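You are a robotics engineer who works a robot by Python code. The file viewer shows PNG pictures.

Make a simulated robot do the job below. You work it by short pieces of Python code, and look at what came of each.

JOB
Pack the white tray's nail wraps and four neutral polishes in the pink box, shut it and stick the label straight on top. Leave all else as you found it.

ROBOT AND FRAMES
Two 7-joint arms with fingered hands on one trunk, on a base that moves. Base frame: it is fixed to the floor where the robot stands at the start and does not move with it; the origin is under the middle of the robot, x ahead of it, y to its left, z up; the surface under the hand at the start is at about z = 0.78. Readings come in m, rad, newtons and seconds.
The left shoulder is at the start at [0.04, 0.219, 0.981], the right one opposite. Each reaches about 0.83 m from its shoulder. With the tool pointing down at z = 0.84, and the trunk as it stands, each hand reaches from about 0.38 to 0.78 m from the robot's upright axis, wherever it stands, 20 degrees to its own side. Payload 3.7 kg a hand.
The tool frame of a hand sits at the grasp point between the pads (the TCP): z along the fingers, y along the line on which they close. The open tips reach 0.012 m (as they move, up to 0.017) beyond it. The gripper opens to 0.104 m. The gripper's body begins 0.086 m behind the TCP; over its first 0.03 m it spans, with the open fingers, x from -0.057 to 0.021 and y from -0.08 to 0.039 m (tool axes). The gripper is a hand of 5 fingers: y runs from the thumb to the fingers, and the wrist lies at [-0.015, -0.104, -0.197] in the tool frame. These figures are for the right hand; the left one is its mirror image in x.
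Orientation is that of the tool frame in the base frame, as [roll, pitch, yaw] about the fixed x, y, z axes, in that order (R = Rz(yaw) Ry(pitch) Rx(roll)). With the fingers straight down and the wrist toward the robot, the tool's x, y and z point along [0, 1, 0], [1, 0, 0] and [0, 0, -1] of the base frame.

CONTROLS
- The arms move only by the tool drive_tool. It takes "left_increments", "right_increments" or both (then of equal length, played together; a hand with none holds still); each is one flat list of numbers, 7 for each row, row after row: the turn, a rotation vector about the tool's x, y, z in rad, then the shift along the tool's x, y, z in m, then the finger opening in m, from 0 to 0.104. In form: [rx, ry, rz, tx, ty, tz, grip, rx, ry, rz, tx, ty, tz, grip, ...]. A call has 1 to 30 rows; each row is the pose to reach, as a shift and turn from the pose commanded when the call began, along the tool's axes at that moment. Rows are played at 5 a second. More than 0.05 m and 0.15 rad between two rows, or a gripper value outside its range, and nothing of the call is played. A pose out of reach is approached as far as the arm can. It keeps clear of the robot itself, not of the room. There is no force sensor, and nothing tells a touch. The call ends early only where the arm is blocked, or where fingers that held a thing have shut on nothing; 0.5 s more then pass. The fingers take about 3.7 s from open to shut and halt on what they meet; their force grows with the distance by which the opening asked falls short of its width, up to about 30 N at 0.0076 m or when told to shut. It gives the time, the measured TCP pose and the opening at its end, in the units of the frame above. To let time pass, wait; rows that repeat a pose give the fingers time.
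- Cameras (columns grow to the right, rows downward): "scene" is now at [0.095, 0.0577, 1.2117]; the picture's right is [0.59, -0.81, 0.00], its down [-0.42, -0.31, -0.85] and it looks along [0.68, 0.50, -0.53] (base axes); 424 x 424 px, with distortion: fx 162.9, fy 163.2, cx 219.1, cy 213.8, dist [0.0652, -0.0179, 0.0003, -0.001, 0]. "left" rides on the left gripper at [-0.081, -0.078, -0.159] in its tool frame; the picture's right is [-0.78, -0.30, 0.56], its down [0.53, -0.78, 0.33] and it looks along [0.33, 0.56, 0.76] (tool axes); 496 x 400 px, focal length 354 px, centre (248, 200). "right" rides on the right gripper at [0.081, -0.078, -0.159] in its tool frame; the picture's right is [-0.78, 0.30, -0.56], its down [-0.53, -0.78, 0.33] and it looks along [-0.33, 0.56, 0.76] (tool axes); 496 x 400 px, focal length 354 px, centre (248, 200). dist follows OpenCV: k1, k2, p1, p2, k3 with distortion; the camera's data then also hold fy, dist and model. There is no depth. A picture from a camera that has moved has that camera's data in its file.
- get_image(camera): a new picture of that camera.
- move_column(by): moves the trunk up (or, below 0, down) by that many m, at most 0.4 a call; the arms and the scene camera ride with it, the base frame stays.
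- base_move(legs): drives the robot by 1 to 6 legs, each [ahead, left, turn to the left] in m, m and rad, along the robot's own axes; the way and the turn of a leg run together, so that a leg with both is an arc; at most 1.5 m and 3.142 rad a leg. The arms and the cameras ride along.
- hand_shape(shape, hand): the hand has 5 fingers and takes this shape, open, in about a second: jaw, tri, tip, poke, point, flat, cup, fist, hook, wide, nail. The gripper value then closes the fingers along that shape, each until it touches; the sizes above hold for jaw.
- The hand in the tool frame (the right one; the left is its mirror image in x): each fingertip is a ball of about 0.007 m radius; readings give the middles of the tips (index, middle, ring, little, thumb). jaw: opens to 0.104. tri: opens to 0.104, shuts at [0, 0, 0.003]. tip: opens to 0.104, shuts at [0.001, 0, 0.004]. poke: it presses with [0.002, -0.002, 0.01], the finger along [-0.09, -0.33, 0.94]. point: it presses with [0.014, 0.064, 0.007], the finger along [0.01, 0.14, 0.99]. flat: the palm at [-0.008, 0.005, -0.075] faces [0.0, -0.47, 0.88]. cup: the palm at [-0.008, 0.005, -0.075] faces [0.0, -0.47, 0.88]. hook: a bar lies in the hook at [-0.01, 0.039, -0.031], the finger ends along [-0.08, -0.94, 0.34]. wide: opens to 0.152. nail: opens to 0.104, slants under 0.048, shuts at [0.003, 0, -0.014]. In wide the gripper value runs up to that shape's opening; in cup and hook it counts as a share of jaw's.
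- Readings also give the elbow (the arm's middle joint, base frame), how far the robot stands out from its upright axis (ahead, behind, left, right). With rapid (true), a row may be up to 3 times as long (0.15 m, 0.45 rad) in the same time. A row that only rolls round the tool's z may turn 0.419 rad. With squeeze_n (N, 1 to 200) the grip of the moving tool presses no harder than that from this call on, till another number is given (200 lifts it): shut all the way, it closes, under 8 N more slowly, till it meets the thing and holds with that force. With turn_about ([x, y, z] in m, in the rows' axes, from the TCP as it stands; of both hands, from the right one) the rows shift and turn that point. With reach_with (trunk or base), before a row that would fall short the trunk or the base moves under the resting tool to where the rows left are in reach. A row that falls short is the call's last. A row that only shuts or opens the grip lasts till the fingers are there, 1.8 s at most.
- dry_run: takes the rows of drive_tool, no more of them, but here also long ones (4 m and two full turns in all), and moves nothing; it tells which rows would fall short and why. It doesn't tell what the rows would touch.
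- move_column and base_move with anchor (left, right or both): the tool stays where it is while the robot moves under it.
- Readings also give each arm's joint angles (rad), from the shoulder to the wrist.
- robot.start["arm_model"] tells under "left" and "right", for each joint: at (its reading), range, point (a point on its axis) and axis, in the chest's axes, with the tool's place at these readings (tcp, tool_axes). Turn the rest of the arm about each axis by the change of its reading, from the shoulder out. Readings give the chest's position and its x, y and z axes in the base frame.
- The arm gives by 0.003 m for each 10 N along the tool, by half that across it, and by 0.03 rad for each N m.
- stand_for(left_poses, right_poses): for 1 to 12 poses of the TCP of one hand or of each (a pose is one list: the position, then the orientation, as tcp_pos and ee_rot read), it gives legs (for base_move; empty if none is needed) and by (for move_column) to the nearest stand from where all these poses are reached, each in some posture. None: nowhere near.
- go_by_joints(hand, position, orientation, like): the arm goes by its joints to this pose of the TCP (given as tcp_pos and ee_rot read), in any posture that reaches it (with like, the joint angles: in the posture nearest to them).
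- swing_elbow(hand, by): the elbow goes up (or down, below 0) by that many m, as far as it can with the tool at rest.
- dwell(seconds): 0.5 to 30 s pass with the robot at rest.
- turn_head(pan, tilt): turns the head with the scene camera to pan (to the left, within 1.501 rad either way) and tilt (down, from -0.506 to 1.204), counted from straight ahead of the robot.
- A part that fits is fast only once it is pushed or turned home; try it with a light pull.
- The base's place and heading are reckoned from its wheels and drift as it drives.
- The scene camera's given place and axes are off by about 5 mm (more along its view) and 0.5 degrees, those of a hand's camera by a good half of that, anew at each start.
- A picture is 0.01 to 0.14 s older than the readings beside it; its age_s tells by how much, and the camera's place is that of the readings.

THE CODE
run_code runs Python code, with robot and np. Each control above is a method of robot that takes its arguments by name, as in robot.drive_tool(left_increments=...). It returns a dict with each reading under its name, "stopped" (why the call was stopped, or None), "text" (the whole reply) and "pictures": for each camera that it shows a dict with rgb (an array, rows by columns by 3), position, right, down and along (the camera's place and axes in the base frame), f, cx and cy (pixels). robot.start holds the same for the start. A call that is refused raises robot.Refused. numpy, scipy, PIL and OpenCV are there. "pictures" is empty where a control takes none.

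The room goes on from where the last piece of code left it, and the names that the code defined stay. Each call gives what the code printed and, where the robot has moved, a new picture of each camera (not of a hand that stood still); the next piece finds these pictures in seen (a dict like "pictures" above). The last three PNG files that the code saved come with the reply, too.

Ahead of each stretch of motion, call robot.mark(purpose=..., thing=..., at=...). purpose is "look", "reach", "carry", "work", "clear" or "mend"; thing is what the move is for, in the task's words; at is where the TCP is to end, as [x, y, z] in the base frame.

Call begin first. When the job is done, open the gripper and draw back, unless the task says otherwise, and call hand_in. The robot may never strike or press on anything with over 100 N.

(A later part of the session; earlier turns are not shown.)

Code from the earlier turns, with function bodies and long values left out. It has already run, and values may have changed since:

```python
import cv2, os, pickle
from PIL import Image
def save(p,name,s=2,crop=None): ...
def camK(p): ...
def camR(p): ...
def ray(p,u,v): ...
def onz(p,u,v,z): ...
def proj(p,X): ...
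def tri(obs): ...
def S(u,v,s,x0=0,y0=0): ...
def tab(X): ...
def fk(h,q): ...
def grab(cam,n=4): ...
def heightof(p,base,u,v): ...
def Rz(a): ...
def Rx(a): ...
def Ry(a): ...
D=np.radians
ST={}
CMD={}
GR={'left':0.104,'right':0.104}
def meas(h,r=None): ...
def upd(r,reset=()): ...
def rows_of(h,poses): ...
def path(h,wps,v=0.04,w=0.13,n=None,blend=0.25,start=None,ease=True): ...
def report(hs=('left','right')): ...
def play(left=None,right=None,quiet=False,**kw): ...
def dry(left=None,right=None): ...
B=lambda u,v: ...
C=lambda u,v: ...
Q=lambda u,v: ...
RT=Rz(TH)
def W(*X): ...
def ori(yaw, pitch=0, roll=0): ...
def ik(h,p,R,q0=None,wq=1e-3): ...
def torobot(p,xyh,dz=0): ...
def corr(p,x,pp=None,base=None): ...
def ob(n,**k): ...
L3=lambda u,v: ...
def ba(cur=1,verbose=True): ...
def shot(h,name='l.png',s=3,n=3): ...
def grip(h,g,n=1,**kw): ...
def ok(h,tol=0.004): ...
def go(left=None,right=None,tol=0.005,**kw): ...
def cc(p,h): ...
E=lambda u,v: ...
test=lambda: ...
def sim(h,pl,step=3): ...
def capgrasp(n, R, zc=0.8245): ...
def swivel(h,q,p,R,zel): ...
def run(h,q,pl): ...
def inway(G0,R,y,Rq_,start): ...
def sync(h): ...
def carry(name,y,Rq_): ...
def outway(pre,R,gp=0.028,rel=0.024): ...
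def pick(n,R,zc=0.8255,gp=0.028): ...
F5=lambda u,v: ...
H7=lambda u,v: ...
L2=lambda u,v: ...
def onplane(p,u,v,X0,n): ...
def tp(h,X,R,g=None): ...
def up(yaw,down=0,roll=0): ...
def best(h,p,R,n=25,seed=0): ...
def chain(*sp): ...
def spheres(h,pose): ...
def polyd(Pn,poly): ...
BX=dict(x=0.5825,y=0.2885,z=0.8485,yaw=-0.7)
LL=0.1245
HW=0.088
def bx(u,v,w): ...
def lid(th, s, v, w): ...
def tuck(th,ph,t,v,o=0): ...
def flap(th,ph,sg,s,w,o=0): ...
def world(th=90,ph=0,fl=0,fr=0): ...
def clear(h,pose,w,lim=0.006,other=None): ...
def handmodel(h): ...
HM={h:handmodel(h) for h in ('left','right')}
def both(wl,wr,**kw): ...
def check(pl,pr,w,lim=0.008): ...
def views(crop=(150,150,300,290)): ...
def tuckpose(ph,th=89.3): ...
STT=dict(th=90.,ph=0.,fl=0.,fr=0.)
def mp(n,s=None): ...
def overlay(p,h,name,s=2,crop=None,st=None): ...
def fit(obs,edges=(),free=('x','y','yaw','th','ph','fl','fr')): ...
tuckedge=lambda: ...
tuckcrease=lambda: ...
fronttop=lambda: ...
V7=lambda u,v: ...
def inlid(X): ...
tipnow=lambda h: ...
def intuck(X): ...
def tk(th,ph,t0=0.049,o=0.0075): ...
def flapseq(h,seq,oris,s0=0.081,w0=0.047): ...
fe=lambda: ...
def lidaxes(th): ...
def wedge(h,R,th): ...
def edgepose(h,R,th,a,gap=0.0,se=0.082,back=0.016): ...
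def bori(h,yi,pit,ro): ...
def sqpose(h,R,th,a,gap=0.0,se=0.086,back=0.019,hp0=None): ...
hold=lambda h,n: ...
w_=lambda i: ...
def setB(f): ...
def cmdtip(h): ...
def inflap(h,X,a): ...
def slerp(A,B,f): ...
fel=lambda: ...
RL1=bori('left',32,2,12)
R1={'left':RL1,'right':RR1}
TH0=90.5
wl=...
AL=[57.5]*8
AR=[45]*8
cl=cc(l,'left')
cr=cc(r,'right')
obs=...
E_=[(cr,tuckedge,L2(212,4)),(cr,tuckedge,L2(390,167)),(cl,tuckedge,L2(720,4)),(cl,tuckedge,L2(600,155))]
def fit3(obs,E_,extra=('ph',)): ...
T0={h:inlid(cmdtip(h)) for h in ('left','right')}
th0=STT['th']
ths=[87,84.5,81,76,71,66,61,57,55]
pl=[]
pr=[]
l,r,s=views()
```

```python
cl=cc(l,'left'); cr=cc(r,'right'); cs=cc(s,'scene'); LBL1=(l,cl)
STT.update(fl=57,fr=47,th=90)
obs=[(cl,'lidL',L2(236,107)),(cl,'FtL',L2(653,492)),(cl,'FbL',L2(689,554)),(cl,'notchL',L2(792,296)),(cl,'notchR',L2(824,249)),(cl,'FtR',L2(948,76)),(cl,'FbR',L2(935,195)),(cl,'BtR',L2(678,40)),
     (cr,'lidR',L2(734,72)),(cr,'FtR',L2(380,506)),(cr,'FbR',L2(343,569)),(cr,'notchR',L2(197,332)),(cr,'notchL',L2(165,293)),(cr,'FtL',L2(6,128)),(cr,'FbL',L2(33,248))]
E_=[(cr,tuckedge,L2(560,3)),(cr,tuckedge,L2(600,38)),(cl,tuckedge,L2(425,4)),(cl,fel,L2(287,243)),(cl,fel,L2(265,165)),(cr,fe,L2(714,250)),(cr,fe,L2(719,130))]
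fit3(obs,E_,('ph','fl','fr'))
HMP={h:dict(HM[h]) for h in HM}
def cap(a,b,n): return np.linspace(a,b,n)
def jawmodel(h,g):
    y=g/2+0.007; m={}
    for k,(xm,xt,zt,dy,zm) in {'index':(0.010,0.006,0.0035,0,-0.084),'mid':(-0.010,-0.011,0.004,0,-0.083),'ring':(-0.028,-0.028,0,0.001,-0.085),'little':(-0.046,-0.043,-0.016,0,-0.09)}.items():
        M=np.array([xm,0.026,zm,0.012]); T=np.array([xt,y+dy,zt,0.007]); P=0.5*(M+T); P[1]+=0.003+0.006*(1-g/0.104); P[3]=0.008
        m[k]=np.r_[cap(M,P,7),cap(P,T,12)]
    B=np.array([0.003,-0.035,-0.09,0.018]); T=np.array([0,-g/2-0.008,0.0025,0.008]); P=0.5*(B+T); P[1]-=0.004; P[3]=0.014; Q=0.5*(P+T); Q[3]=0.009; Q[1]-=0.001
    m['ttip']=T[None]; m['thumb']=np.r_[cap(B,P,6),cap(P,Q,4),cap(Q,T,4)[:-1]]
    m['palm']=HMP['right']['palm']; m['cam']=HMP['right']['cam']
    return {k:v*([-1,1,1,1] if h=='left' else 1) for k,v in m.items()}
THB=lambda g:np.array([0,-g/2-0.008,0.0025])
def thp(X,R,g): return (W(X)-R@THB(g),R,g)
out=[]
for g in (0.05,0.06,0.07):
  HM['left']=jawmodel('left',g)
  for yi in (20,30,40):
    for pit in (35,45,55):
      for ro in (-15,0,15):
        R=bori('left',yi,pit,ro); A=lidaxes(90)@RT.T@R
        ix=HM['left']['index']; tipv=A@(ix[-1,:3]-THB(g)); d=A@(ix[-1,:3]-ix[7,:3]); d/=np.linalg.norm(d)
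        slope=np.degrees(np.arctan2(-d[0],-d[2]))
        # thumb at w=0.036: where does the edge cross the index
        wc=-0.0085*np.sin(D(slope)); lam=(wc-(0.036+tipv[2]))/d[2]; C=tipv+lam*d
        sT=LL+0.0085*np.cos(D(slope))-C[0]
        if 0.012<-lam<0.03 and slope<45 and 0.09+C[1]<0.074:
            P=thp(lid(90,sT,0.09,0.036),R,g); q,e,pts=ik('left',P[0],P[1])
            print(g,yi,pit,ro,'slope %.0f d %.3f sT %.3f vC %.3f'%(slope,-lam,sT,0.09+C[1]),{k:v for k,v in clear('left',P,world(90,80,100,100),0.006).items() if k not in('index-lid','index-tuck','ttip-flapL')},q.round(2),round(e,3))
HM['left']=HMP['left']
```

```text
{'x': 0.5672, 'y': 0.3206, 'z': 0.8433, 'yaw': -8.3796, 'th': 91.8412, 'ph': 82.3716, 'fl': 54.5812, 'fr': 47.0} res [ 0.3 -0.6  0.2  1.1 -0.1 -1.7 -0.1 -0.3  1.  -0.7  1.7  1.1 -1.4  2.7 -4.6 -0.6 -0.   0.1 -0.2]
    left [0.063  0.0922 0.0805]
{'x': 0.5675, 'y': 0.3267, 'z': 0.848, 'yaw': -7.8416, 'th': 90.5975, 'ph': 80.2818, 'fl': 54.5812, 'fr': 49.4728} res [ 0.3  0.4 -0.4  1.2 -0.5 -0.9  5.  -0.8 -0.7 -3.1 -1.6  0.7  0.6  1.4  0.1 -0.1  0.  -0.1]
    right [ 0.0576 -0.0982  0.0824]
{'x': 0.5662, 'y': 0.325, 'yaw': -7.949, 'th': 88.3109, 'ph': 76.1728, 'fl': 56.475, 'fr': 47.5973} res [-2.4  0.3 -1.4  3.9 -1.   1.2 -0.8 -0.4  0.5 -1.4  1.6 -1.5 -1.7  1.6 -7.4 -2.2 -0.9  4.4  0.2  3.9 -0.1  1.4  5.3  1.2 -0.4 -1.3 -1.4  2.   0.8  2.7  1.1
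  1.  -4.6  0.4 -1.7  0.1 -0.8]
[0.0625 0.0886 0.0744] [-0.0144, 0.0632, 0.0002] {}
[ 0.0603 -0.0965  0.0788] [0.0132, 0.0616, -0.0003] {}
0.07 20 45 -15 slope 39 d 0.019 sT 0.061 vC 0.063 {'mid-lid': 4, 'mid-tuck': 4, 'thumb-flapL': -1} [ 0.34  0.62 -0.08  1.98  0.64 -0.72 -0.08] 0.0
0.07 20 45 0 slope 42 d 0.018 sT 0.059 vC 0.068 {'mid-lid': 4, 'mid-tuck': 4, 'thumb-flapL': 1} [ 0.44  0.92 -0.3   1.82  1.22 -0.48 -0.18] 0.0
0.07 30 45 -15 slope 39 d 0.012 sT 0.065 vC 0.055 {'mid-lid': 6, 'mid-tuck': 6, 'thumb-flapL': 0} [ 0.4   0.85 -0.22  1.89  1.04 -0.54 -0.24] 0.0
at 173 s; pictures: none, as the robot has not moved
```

```python
BX.update(x=0.5665,y=0.324,z=0.848,yaw=-8.1); STT.update(th=90.5,ph=80,fl=56,fr=48); TH0=90.5
G=0.07; OJ=(22,46,-12); RJ=bori('left',*OJ); RR1=bori('right',22,3,15)
HM['left']=jawmodel('left',G)
for sT in (0.060,0.064,0.068,0.072):
    print(sT,clear('left',thp(flap(TH0,100,1,sT,0.033,0.008),RJ,G),world(TH0,80,100,100),0.012))
for th in (80,70,60,50,45):
    R=RT@Rz(D(BX['yaw']))@Ry(D(-(TH0-th)*0.8))@Rz(D(-BX['yaw']))@RT.T@RJ
    P0=thp(flap(TH0,100,1,0.064,0.033,0.008),RJ,G); piv=RJ.T@(W(lid(TH0,LL,0.065,0))-P0[0])
    P=(W(lid(th,LL,0.065,0))-R@piv,R,G); STT['th']=th
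    q,e,pts=ik('left',P[0],P[1],[0.36,0.7,-0.1,1.95,0.75,-0.65,-0.1] if th==80 else q)
    print(th,inlid(tab(P[0]+R@THB(G))).round(3),clear('left',P,world(th,80,100,100),0.02),q.round(2),round(e,3),'elb',pts[3].round(2),'wr',pts[5].round(2))
STT['th']=TH0
Rm=slerp(CMD['left'][1],RJ,0.7); Pm=(W(lid(TH0,0.095,0.165,0.075)),Rm,0.104)
HM['left']=HMP['left']; print('point',clear('left',Pm,world(**STT),0.03))
HM['left']=jawmodel('left',0.104); print('jaw',clear('left',Pm,world(**STT),0.03)); print(tab(Pm[0]),inlid(tab(CMD['left'][0])))
HM['left']=HMP['left']
```

```text
0.06 {'index-lid': 0, 'index-tuck': 0, 'mid-lid': 4, 'mid-tuck': 4, 'ring-lid': 12, 'ttip-flapL': -1, 'thumb-flapL': 0, 'palm-tuck': 10}
0.064 {'index-lid': 3, 'index-tuck': 3, 'mid-lid': 8, 'mid-tuck': 8, 'ttip-flapL': -1, 'thumb-flapL': 0}
0.068 {'index-lid': 6, 'index-tuck': 6, 'mid-lid': 11, 'mid-tuck': 11, 'ttip-flapL': -1, 'thumb-flapL': 0}
0.072 {'index-lid': 10, 'index-tuck': 10, 'ttip-flapL': -1, 'thumb-flapL': 0}
80 [0.065 0.09  0.036] {'index-lid': 3, 'index-tuck': 3, 'mid-lid': 8, 'mid-tuck': 8, 'mid-flapL': 15, 'ring-lid': 15, 'ring-tuck': 16, 'ring-flapL': 20, 'ttip-flapL': -1, 'thumb-flapL': 0, 'palm-tuck': 16} [ 0.2   0.73 -0.08  1.98  0.81 -0.4  -0.16] 0.0 elb [0.09 0.57 0.86] wr [0.35 0.49 0.97]
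70 [0.067 0.09  0.038] {'index-lid': 3, 'index-tuck': 3, 'mid-lid': 8, 'mid-tuck': 8, 'mid-flapL': 15, 'ring-lid': 15, 'ring-tuck': 16, 'ring-flapL': 20, 'ttip-flapL': -1, 'thumb-tuck': 19, 'thumb-flapL': 0, 'palm-tuck': 18} [ 0.08  0.75 -0.09  1.98  0.81 -0.14 -0.21] 0.0 elb [0.06 0.58 0.86] wr [0.33 0.49 0.94]
60 [0.068 0.09  0.04 ] {'index-lid': 3, 'index-tuck': 3, 'mid-lid': 8, 'mid-tuck': 8, 'mid-flapL': 15, 'ring-lid': 15, 'ring-tuck': 16, 'ring-flapL': 20, 'ttip-flapL': 0, 'thumb-tuck': 18, 'thumb-flapL': 1, 'palm-tuck': 19} [-0.01  0.78 -0.13  1.95  0.76  0.14 -0.21] 0.0 elb [0.04 0.59 0.86] wr [0.31 0.5  0.9 ]
50 [0.069 0.09  0.042] {'index-lid': 3, 'index-tuck': 3, 'mid-lid': 8, 'mid-tuck': 8, 'mid-flapL': 14, 'ring-lid': 15, 'ring-tuck': 16, 'ring-flapL': 19, 'ttip-flapL': 0, 'ttip-wallL': 18, 'thumb-tuck': 17, 'thumb-flapL': 1, 'thumb-front': 19, 'thumb-wallL': 18} [-0.06  0.78 -0.19  1.88  0.68  0.41 -0.2 ] 0.0 elb [0.03 0.58 0.86] wr [0.31 0.5  0.86]
45 [0.07  0.09  0.043] {'index-lid': 3, 'index-tuck': 3, 'mid-lid': 8, 'mid-tuck': 8, 'mid-flapL': 14, 'ring-lid': 15, 'ring-tuck': 16, 'ring-flapL': 19, 'ttip-flapL': 0, 'ttip-wallL': 11, 'thumb-tuck': 17, 'thumb-flapL': 1, 'thumb-front': 9, 'thumb-wallL': 9, 'thumb-disp': 17, 'palm-disp': 17, 'palm-table': 5, 'cam-table': 13} [-0.06  0.77 -0.22  1.82  0.64  0.54 -0.19] 0.0 elb [0.03 0.58 0.86] wr [0.31 0.5  0.83]
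point {'tip-flapL': 25}
jaw {'index-flapL': 27}
[0.5163 0.4978 0.9437] [0.0544 0.1343 0.1241]
at 173 s; pictures: none, as the robot has not moved
```

```python
wl=[(W(lid(TH0,0.07,0.16,0.115)),slerp(CMD['left'][1],RJ,0.3),0.104),Pm]
wr=[tp('right',lid(TH0,0.068,-0.146,0.064),RR1),tp('right',flap(TH0,48,-1,0.080,0.041,0.018),RR1)]
pl=path('left',wl,n=7); pr=path('right',wr,n=7)
check(pl,pr,world(**STT),0.010)
Ppre=thp(flap(TH0,56,1,0.064,0.036,0.019),RJ,G)
robot.mark(purpose="mend",thing="dust flaps and lid of the pink box",at=list(map(float,Ppre[0])))
go(pl,pr,tol=0.01)
upd(robot.hand_shape(shape='jaw',hand='left')); GR['left']=0.104
report()
pl=path('left',[Ppre],n=7)
for x in pl:
    HM['left']=jawmodel('left',x[2]); print(clear('left',x,world(**STT),0.015))
go(pl,tol=0.01,squeeze_n=200)
l,r,s=views(); print(ST['left_fingertips'])
```

```text
2 L {'tip-flapL': 10} R {}
3 L {'tip-flapL': 1, 'index-flapL': 9} R {}
4 L {'tip-flapL': 10} R {'tip-flapR': 3, 'index-flapR': 5}
5 L {} R {'tip-flapR': 7, 'index-flapR': 8}
6 L {} R {'tip-flapR': 10, 'thumb-flapR': 10}
left T [0.5164 0.4982 0.9428] err [ 0.0001  0.0004 -0.0009] rot [-0.003 -0.001 -0.003] gap 0.0 elb [0.0669 0.6779 1.0475] q [ 0.52  1.41 -0.52  1.83  1.76 -0.41 -0.42]
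right T [0.4729 0.1715 0.9213] err [0.0007 0.001  0.0001] rot [-0.004 -0.     0.005] gap 0.0001 elb [ 0.2843 -0.1672  1.238 ] q [ 2.12  0.34 -2.18  1.9  -2.    0.64 -1.45]
left T [0.5163 0.4981 0.9428] err [ 0.      0.0002 -0.0009] rot [-0.003 -0.001 -0.002] gap 0.0961 elb [0.0669 0.6779 1.0475] q [ 0.52  1.41 -0.52  1.83  1.77 -0.42 -0.42]
right T [0.4726 0.1713 0.923 ] err [0.0004 0.0008 0.0018] rot [-0.003 -0.002  0.005] gap 0.0001 elb [ 0.2843 -0.1672  1.238 ] q [ 2.12  0.34 -2.18  1.89 -1.99  0.64 -1.45]
{}
{}
{}
{}
{'index-lid': 14, 'ttip-flapL': 9, 'thumb-flapL': 7}
{'index-lid': 13, 'ttip-flapL': 9, 'thumb-flapL': -3}
{'index-lid': 14, 'ttip-flapL': 10, 'thumb-flapL': -8}
left T [0.5893 0.4346 0.9443] err [-0.0003 -0.0001 -0.0005] rot [-0.001  0.001 -0.   ] gap 0.0656 elb [0.1235 0.6297 0.9466] q [ 0.53  1.01 -0.46  1.81  0.84 -0.36  0.14]
[[-0.0063, 0.0396, 0.0039], [0.0116, 0.042, 0.0029], [0.0262, 0.0422, 0.0004], [0.0426, 0.0439, -0.0129], [0.0001, -0.04, 0.0029]]
at 178 s; pictures: scene, right, left, l.png, r.png, s.png
```

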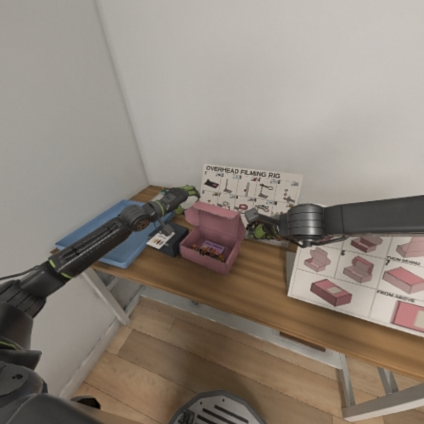

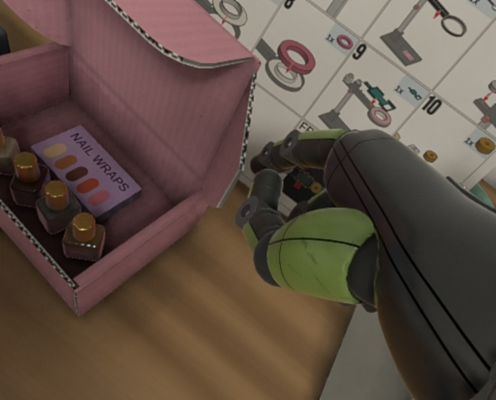

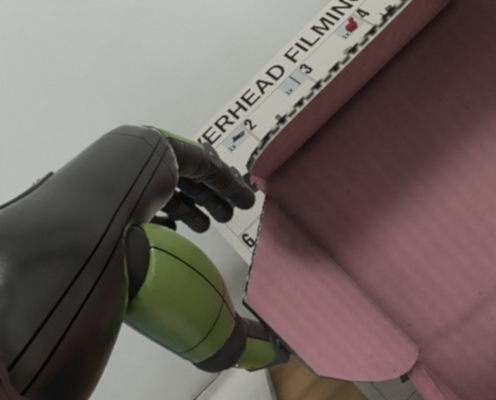

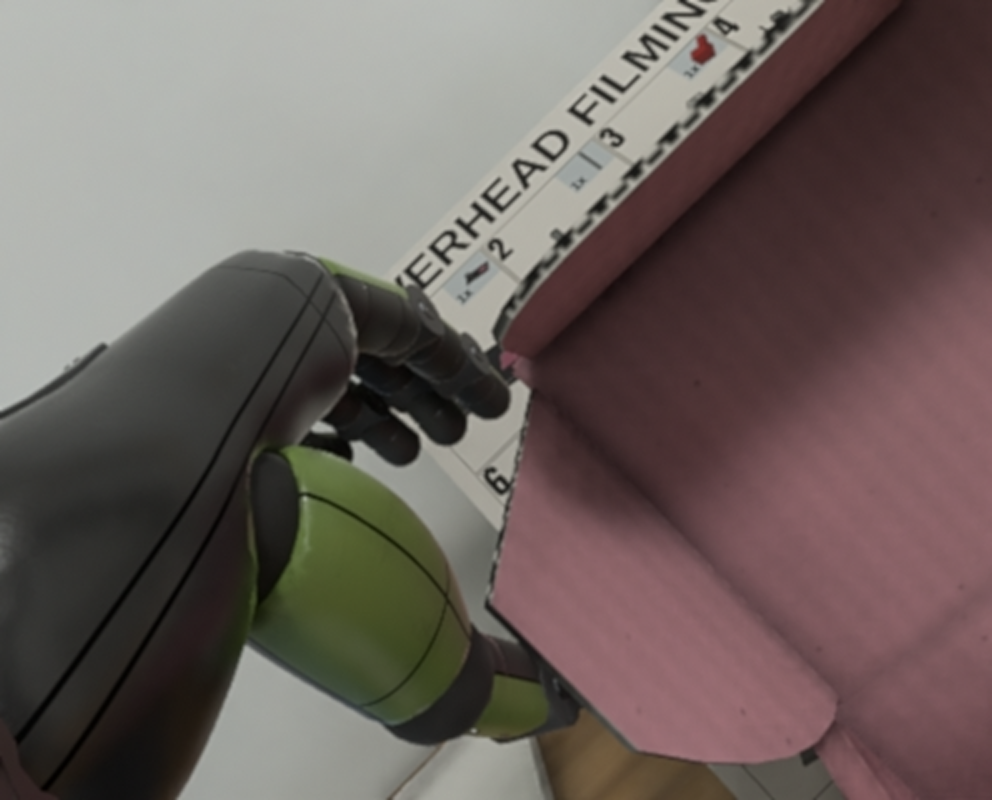

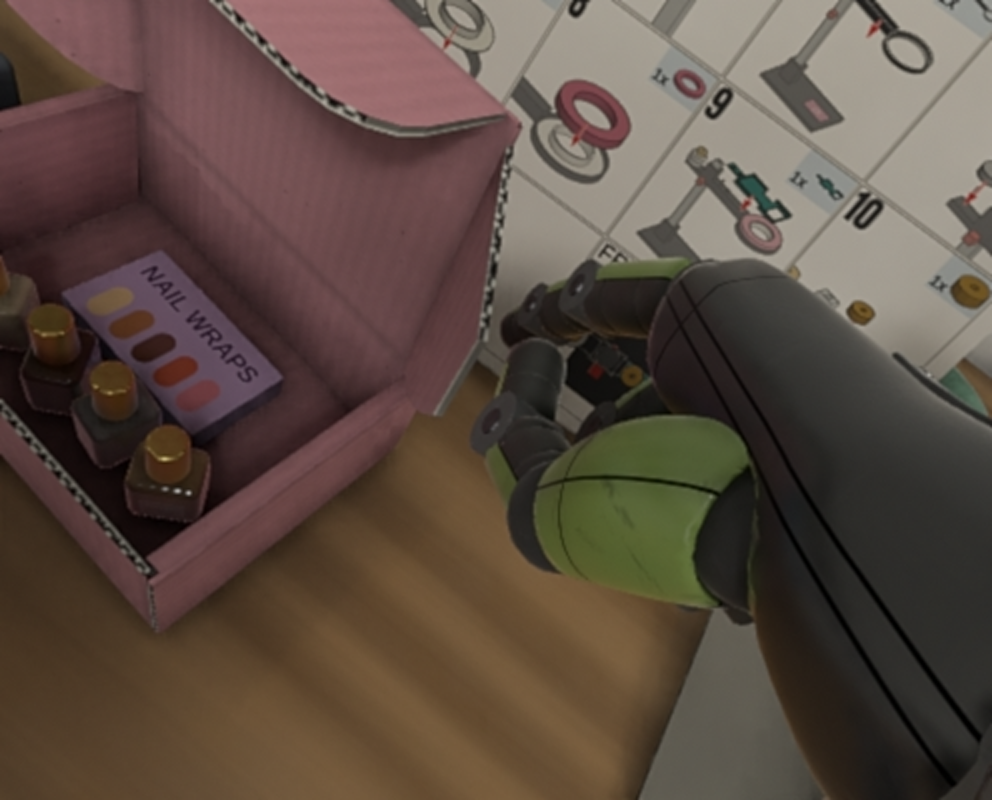

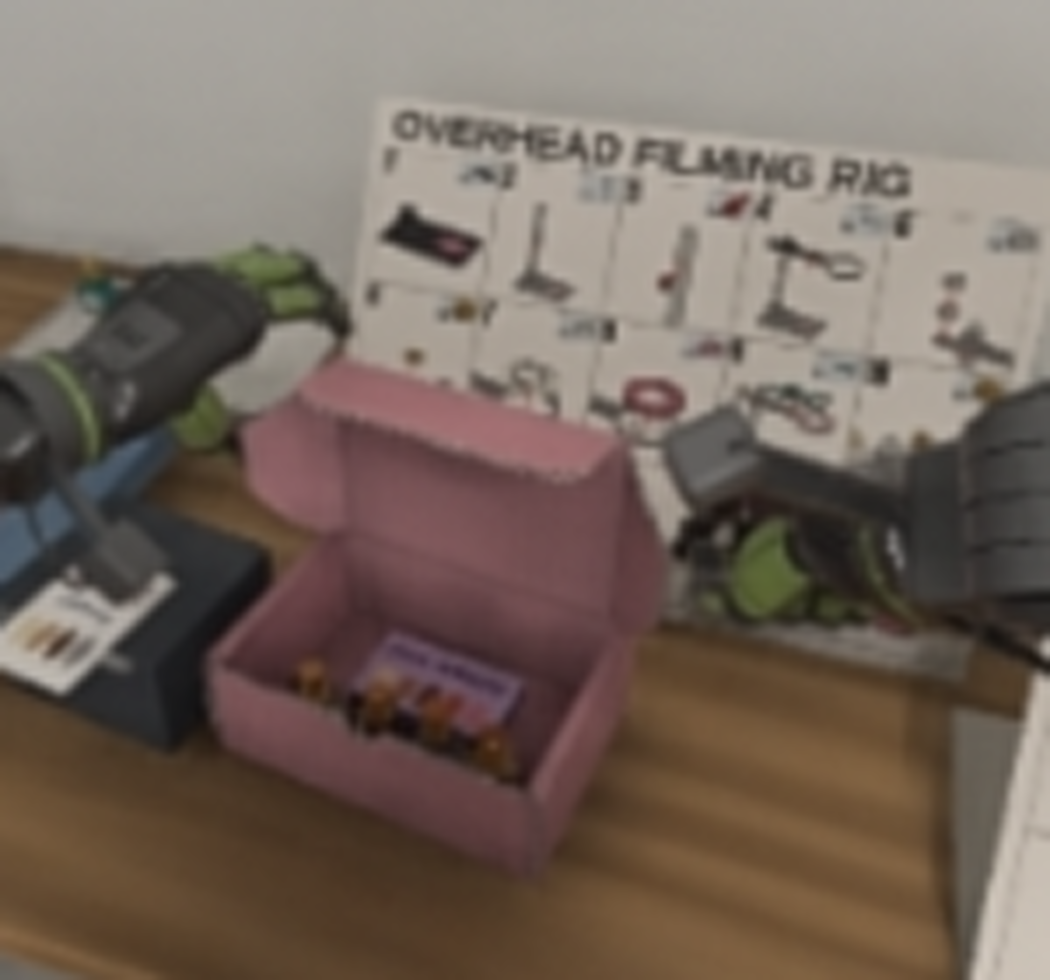

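```python
cl=cc(l,'left'); cr=cc(r,'right'); cs=cc(s,'scene')
obs=[(cl,'lidL',L2(502,360)),(cl,'flapL',L2(490,604)),(cl,'flapkL',L2(638,750)),(cl,'BtL',L2(816,757)),
     (cr,'lidR',L2(521,124)),(cr,'flapR',L2(482,342)),(cr,'flapkR',L2(438,414)),(cr,'FtR',L2(153,581)),(cr,'FbR',L2(156,632)),
     (cs,'FtL',V7(207,662)),(cs,'FbR',V7(530,880)),(cs,'FtR',V7(535,795))]
E_=[(cr,tuckedge,L2(218,3)),(cr,tuckedge,L2(305,82)),(cl,tuckedge,L2(805,4)),(cl,tuckedge,L2(610,197)),(cr,fronttop,L2(3,410))]
fit(obs,E_)
HM['left']=jawmodel('left',0.0656)
for h in ('left','right'): print(clear(h,meas(h),world(**STT),0.02))
def ovh(p,h,name,hh=None,s=2):
    overlay(p,h,name,s); im=np.array(Image.open(name)); c=cc(p,h)
    for k,v in spheres(hh or h,meas(hh or h)).items():
        if k in('palm','cam'): continue
        for x in v[::2]:
            X=W(x[:3]); z=(X-c['position'])@c['along']; U=(proj(c,X)[0]+.5)*s-.5
            cv2.circle(im,tuple(int(round(a)) for a in U),int(x[3]/z*c['f']*s),(255,255,0),1,cv2.LINE_AA)
    Image.fromarray(im).save(name)
ovh(l,'left','l.png'); overlay(r,'right','r.png')
```

```text
{'x': 0.568, 'y': 0.3223, 'yaw': -9.7767, 'th': 91.0909, 'ph': 77.9995, 'fl': 58.5172, 'fr': 50.1403} res [  4.9   7.9  -0.1   1.5   1.3   2.9  -6.1 -11.4   0.8   2.5   0.6  -0.7  -0.7   0.8  -1.    2.   -0.3   0.   -0.9  -0.3   0.1  -0.1   0.1   0.5  -4.2  -3.1
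   1.4   1.1   0.1]
{'index-lid': 10, 'index-tuck': 13, 'index-flapL': 15, 'ttip-flapL': 9, 'thumb-flapL': -5}
{'tip-flapR': 10, 'index-flapR': 11, 'thumb-flapR': 10}
at 178 s; pictures: l.png, r.png
```

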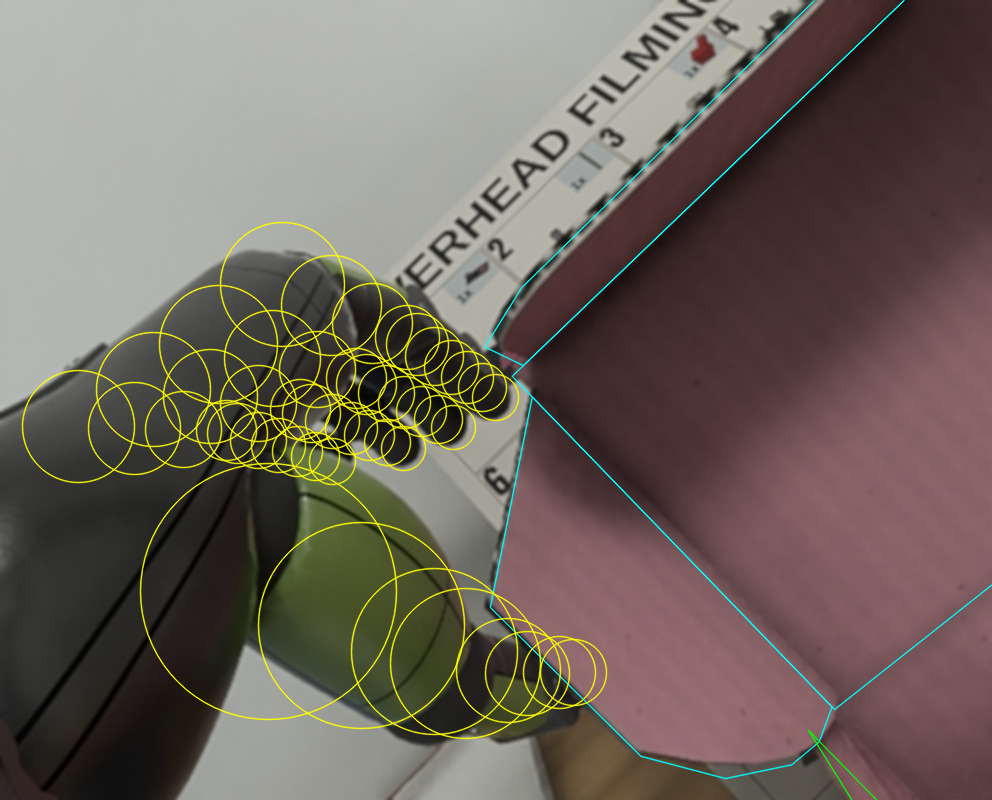

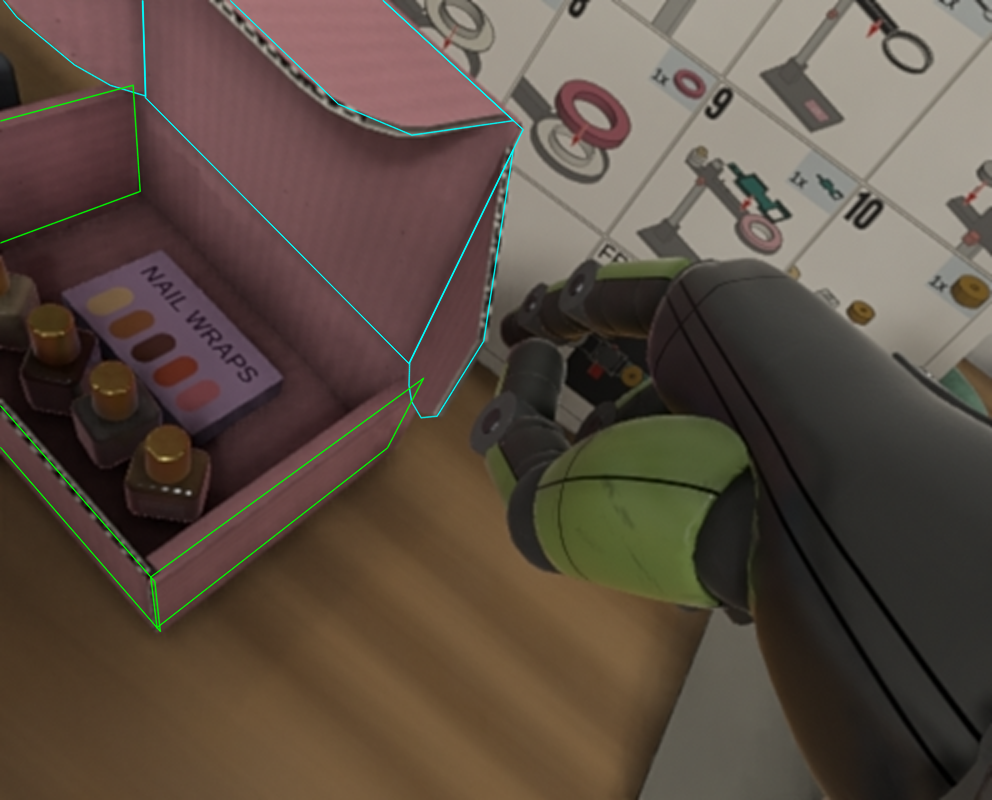

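```python
GE=0.0645; TB=THB(GE); TH0=STT['th']; STT['ph']=80
RJ=CMD['left'][1]; RR1=CMD['right'][1]
cur=inlid(tab(CMD['left'][0]+RJ@TB)); print(cur)
edge=lambda a:np.array([0,HW+0.0575*np.cos(D(a)),0.0575*np.sin(D(a))])
d0=cur-edge(58.5); d1=inlid(flap(TH0,101,1,0.069,0.033,0.007))-edge(101); print(d0,d1)
AL=[60,64,71,79,87,94,99,101,101]; AR=[50,52,58,65,73,82,91,97,100]; GP=[.004,0,0,0,0,0,0,0,0]
pl=[];pr=[]
for al,ar,g in zip(AL,AR,GP):
    f=(al-58.5)/(101-58.5); X=edge(al)+d0*(1-f)+d1*f; X[0]=np.interp(f,[0,0.4],[d0[0],d1[0]])
    pl.append((W(lid(TH0,*X))-RJ@TB,RJ,G))
    pr.append(tp('right',flap(TH0,ar,-1,0.080,0.036+0.006*D(100-ar),0.0085+g),RR1))
check(pl,pr,lambda i:world(TH0,80,AL[i],AR[i]),0.008)
robot.mark(purpose="work",thing="dust flaps of the pink box",at=list(map(float,pl[-1][0])))
go(pl,pr,tol=0.012)
l,r,s=views(); print(ST['left_fingertips'],ST['right_fingertips'][0])
```

```text
[0.0657 0.1241 0.0235]
[ 0.0657  0.006  -0.0255] [ 0.069   0.0115 -0.0227]
0 L {'thumb-flapL': -5} R {'tip-flapR': 4, 'index-flapR': 5}
1 L {'index-lid': 7, 'ttip-flapL': 8, 'thumb-flapL': -4} R {'tip-flapR': 0, 'index-flapR': 2}
2 L {'index-lid': 5, 'index-tuck': 6, 'ttip-flapL': 6, 'thumb-flapL': -3} R {'tip-flapR': 0, 'index-flapR': 2}
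3 L {'index-lid': 4, 'index-tuck': 4, 'ttip-flapL': 4, 'thumb-flapL': -2} R {'tip-flapR': 0, 'index-flapR': 2}
4 L {'index-lid': 3, 'index-tuck': 3, 'ttip-flapL': 2, 'thumb-flapL': -1} R {'tip-flapR': 0, 'index-flapR': 3}
5 L {'index-lid': 3, 'index-tuck': 3, 'mid-lid': 7, 'mid-tuck': 7, 'ttip-flapL': 0, 'thumb-flapL': 0} R {'tip-flapR': 0, 'index-flapR': 3}
6 L {'index-lid': 3, 'index-tuck': 3, 'mid-lid': 7, 'mid-tuck': 7, 'ttip-flapL': -2, 'thumb-flapL': -1} R {'tip-flapR': 0, 'index-flapR': 4}
7 L {'index-lid': 3, 'index-tuck': 3, 'mid-lid': 7, 'mid-tuck': 7, 'ttip-flapL': -2, 'thumb-flapL': -1} R {'tip-flapR': 0, 'index-flapR': 4}
8 L {'index-lid': 3, 'index-tuck': 3, 'mid-lid': 7, 'mid-tuck': 7, 'ttip-flapL': -2, 'thumb-flapL': -1} R {'tip-flapR': 0, 'index-flapR': 4}
left T [0.5725 0.4016 0.9474] err [-0.001   0.0001 -0.0009] rot [ 0.001  0.004 -0.004] gap 0.0715 elb [0.1281 0.618  0.9251] q [ 0.47  0.93 -0.38  1.92  0.68 -0.48  0.22]
right T [0.4601 0.21   0.9231] err [ 0.0009 -0.001   0.0014] rot [-0.003 -0.001  0.002] gap 0.0961 elb [ 0.2947 -0.1306  1.2363] q [ 2.09  0.24 -2.12  1.87 -2.    0.71 -1.36]
[[-0.0058, 0.0424, 0.0048], [0.0116, 0.042, 0.0029], [0.0262, 0.0422, 0.0004], [0.0426, 0.0439, -0.0129], [0.0012, -0.0426, 0.0027]] [0.0132, 0.0616, -0.0003]
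at 181 s; pictures: scene, right, left, l.png, r.png, s.png
```

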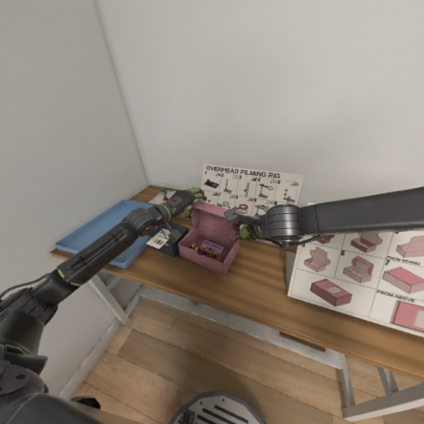

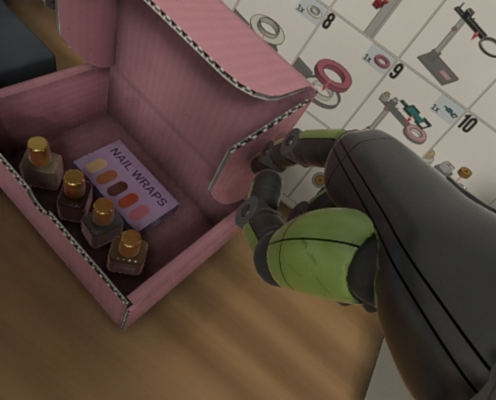

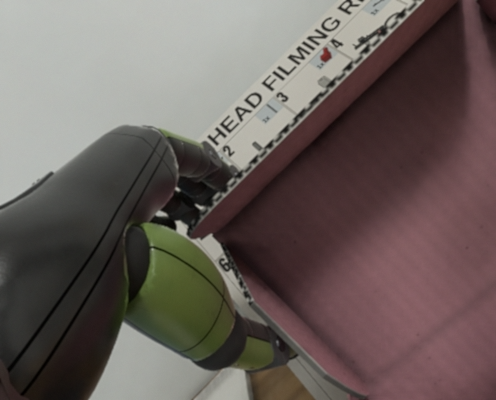

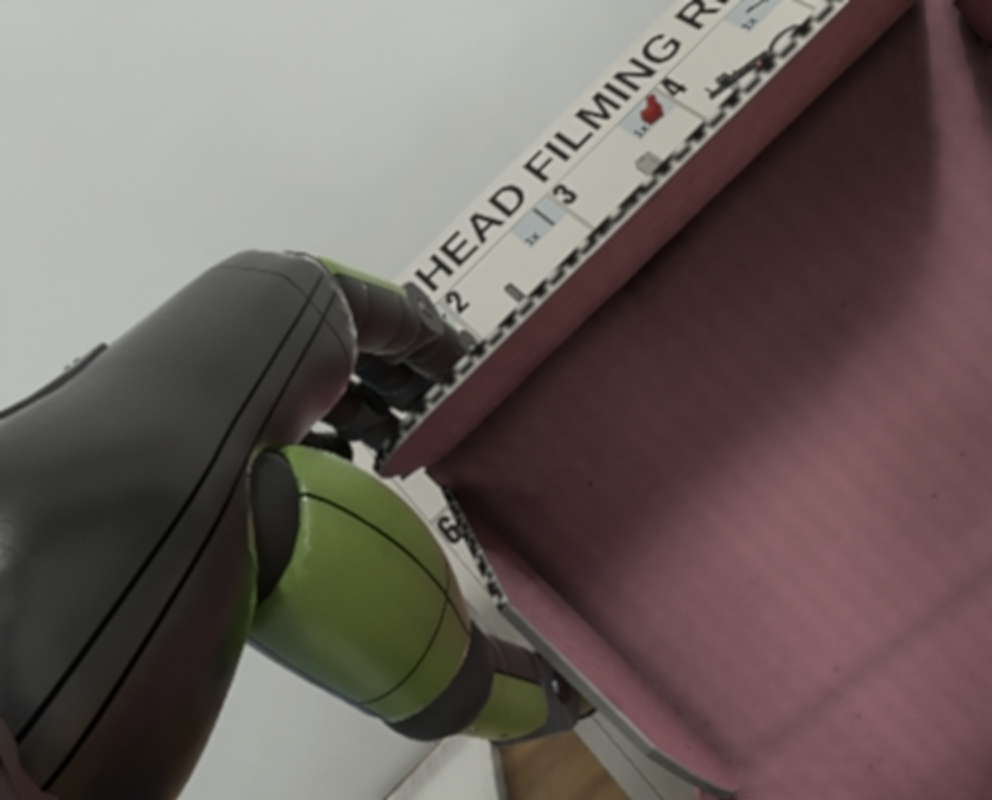

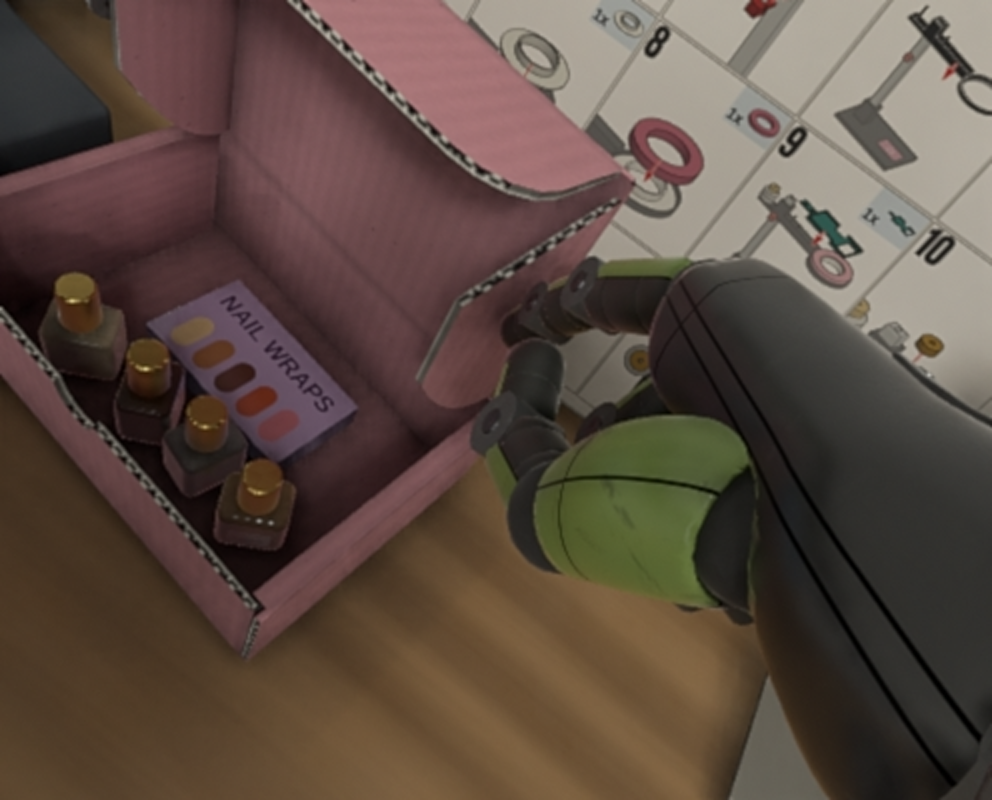

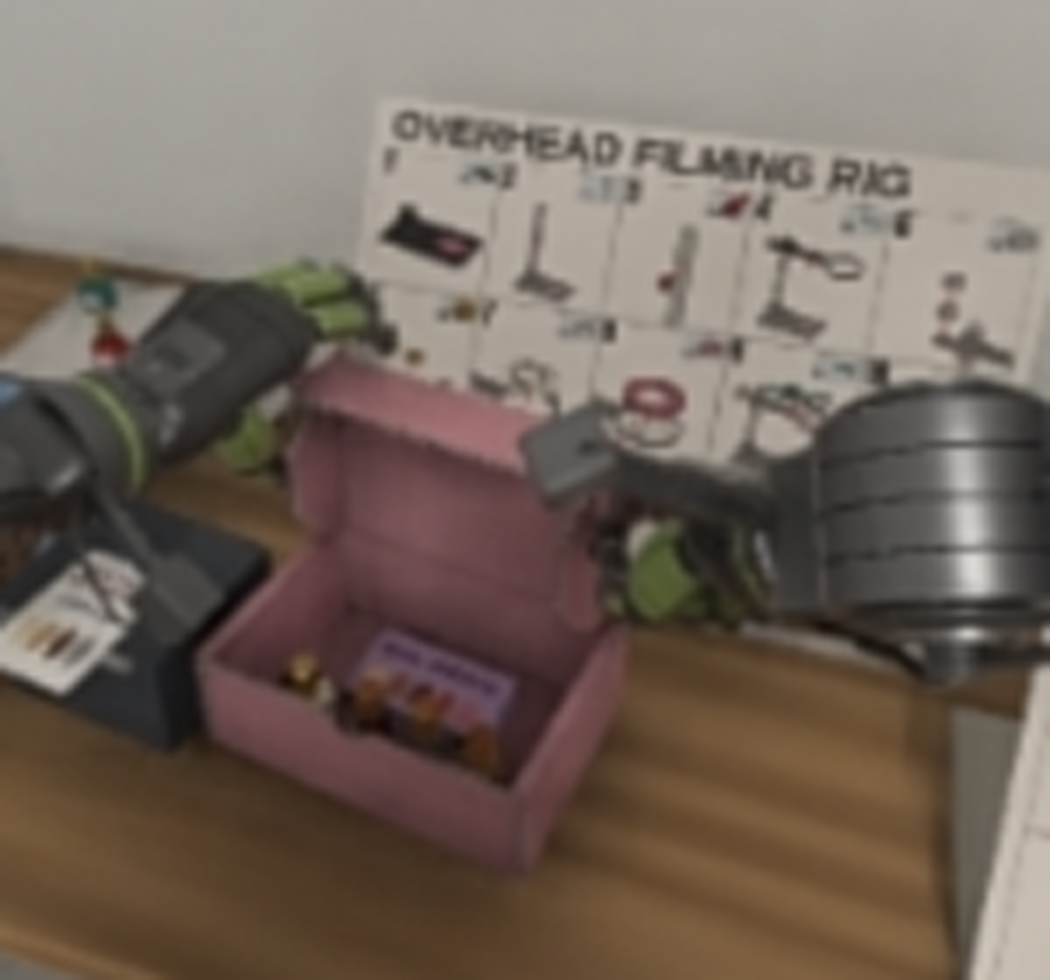

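```python
cl=cc(l,'left'); cr=cc(r,'right'); cs=cc(s,'scene'); STT.update(fl=98,fr=100)
obs=[(cl,'lidL',L2(424,470)),(cl,'flapL',L2(503,606)),(cl,'flapkL',L2(648,752)),
     (cr,'lidR',L2(633,183)),(cr,'flapR',L2(458,301)),(cr,'flapkR',L2(418,380)),(cr,'FtR',L2(258,613)),(cr,'FbR',L2(246,658)),(cr,'flapkL',L2(118,64)),(cr,'notchR',L2(98,424)),
     (cs,'FtL',V7(198,657)),(cs,'FbR',V7(522,880)),(cs,'FtR',V7(527,795))]
E_=[(cr,tuckedge,L2(297,3)),(cr,tuckedge,L2(440,138)),(cl,tuckedge,L2(835,4)),(cl,tuckedge,L2(610,228)),(cr,fronttop,L2(3,316))]
fit(obs,E_)
HM['left']=jawmodel('left',0.07)
for h in ('left','right'): print(clear(h,meas(h),world(**STT),0.02))
print(inlid(tipnow('right')),[inlid(tab(meas('left')[0]+meas('left')[1]@np.array(x))).round(4) for x in ST['left_fingertips']])
ovh(l,'left','l.png'); overlay(r,'right','r.png'); save(s,'s.png',16,(175,180,225,230))
```

```text
{'x': 0.5683, 'y': 0.3261, 'yaw': -11.3594, 'th': 91.384, 'ph': 78.5605, 'fl': 100.0785, 'fr': 98.6036} res [ 0.3  1.6  0.1  2.   0.7  2.   0.5  1.6  1.1 -0.9  0.4 -0.2 -0.1  2.2 -1.8 -0.3  5.2  5.  -0.6 -0.5 -0.8 -0.7 -1.  -0.3 -1.1  0.3 -3.  -2.   1.7  0.7 -0.7]
{'index-lid': 2, 'index-tuck': 2, 'mid-lid': 6, 'mid-tuck': 6, 'mid-flapL': 15, 'ring-lid': 12, 'ring-tuck': 13, 'ring-flapL': 18, 'ttip-flapL': -6, 'thumb-flapL': -5, 'palm-tuck': 14}
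{'tip-flapR': 4, 'index-flapR': 8}
[ 0.0811 -0.0974  0.0352] [array([ 0.1261,  0.0595, -0.0167]), array([ 0.1297,  0.0765, -0.018 ]), array([ 0.1336,  0.0908, -0.0188]), array([ 0.1462,  0.1068, -0.0128]), array([0.0663, 0.0856, 0.0383])]
at 181 s; pictures: l.png, r.png, s.png
```

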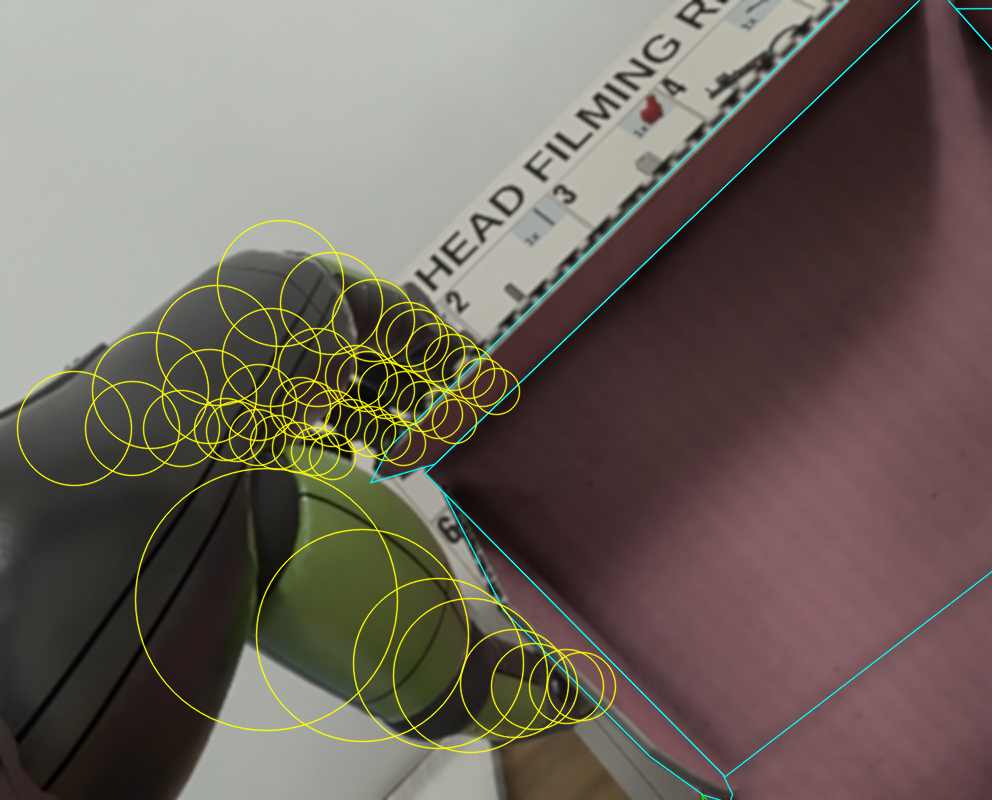

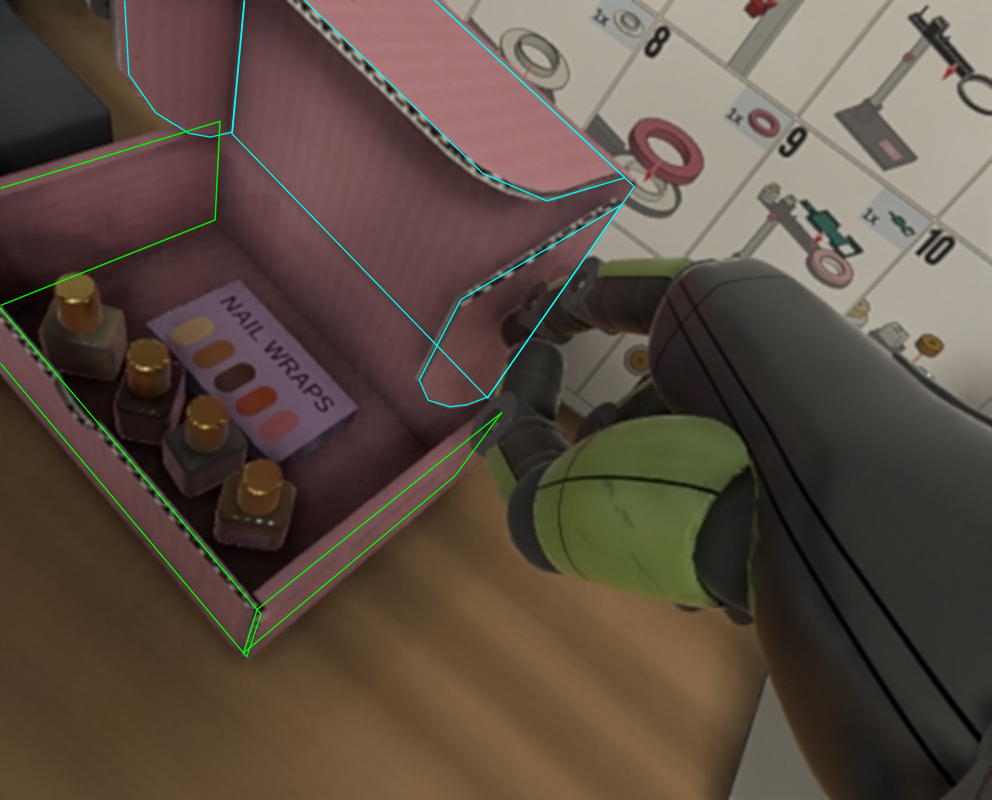

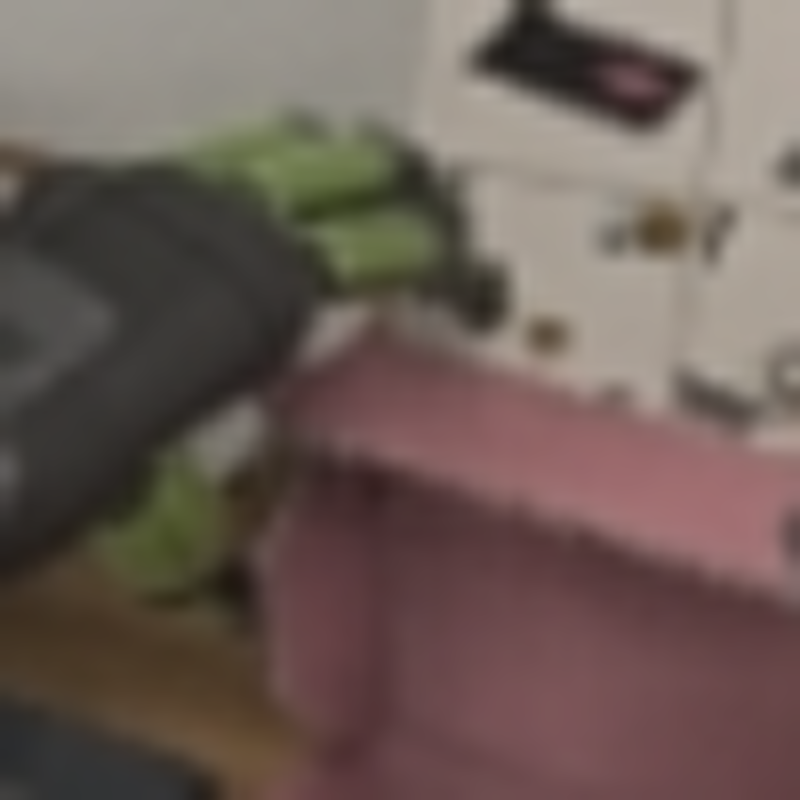

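```python
th0=STT['th']; RJ=CMD['left'][1]
rotb=lambda d:RT@Rz(D(BX['yaw']))@Ry(D(-d))@Rz(D(-BX['yaw']))@RT.T
piv=RJ.T@(W(lid(th0,LL,0.065,0))-CMD['left'][0]); TR=inlid(cmdtip('right')); print(TR)
ths=[th0-0.3,th0-1,88,84,80,75.5,71,66.5,62.5,60]; ds=[.003,.007,.009]+[.010]*7
pl=[];pr=[]
for th,d in zip(ths,ds):
    R=rotb(np.interp(th,[50,68,th0],[26,19,0]))@RJ
    pl.append((W(lid(th,LL-d,0.065,0))-R@piv,R,G)); pr.append(tp('right',lid(th,*TR),RR1))
check(pl,pr,lambda i:{k:v for k,v in world(ths[i],80,100,100).items() if k not in('lid','tuck','flapL','flapR')},0.025)
robot.mark(purpose="work",thing="lid of the pink box",at=list(map(float,pl[-1][0])))
go(pl,pr,tol=0.012)
l,r,s=views(); print(ST['left_fingertips'],ST['right_fingertips'][0])
```

```text
[ 0.0799 -0.0949  0.0344]
9 L {'ttip-wallL': 25} R {}
left T [0.5228 0.4118 0.922 ] err [-0.0015  0.0004  0.002 ] rot [-0.002 -0.003 -0.004] gap 0.0705 elb [0.0402 0.5823 0.8581] q [-0.    0.75 -0.11  1.94  0.42  0.08  0.15]
right T [0.4225 0.2179 0.8934] err [-0.0002 -0.0005  0.0004] rot [-0.005 -0.003 -0.003] gap 0.0001 elb [ 0.3    -0.1256  1.2231] q [ 2.05  0.22 -2.12  1.99 -2.18  0.8  -1.16]
[[-0.006, 0.0426, 0.0039], [0.0116, 0.042, 0.0029], [0.0262, 0.0422, 0.0004], [0.0426, 0.0439, -0.0129], [0.0004, -0.0444, 0.0028]] [0.0134, 0.0631, 0.0004]
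at 183 s; pictures: scene, right, left, l.png, r.png, s.png
```

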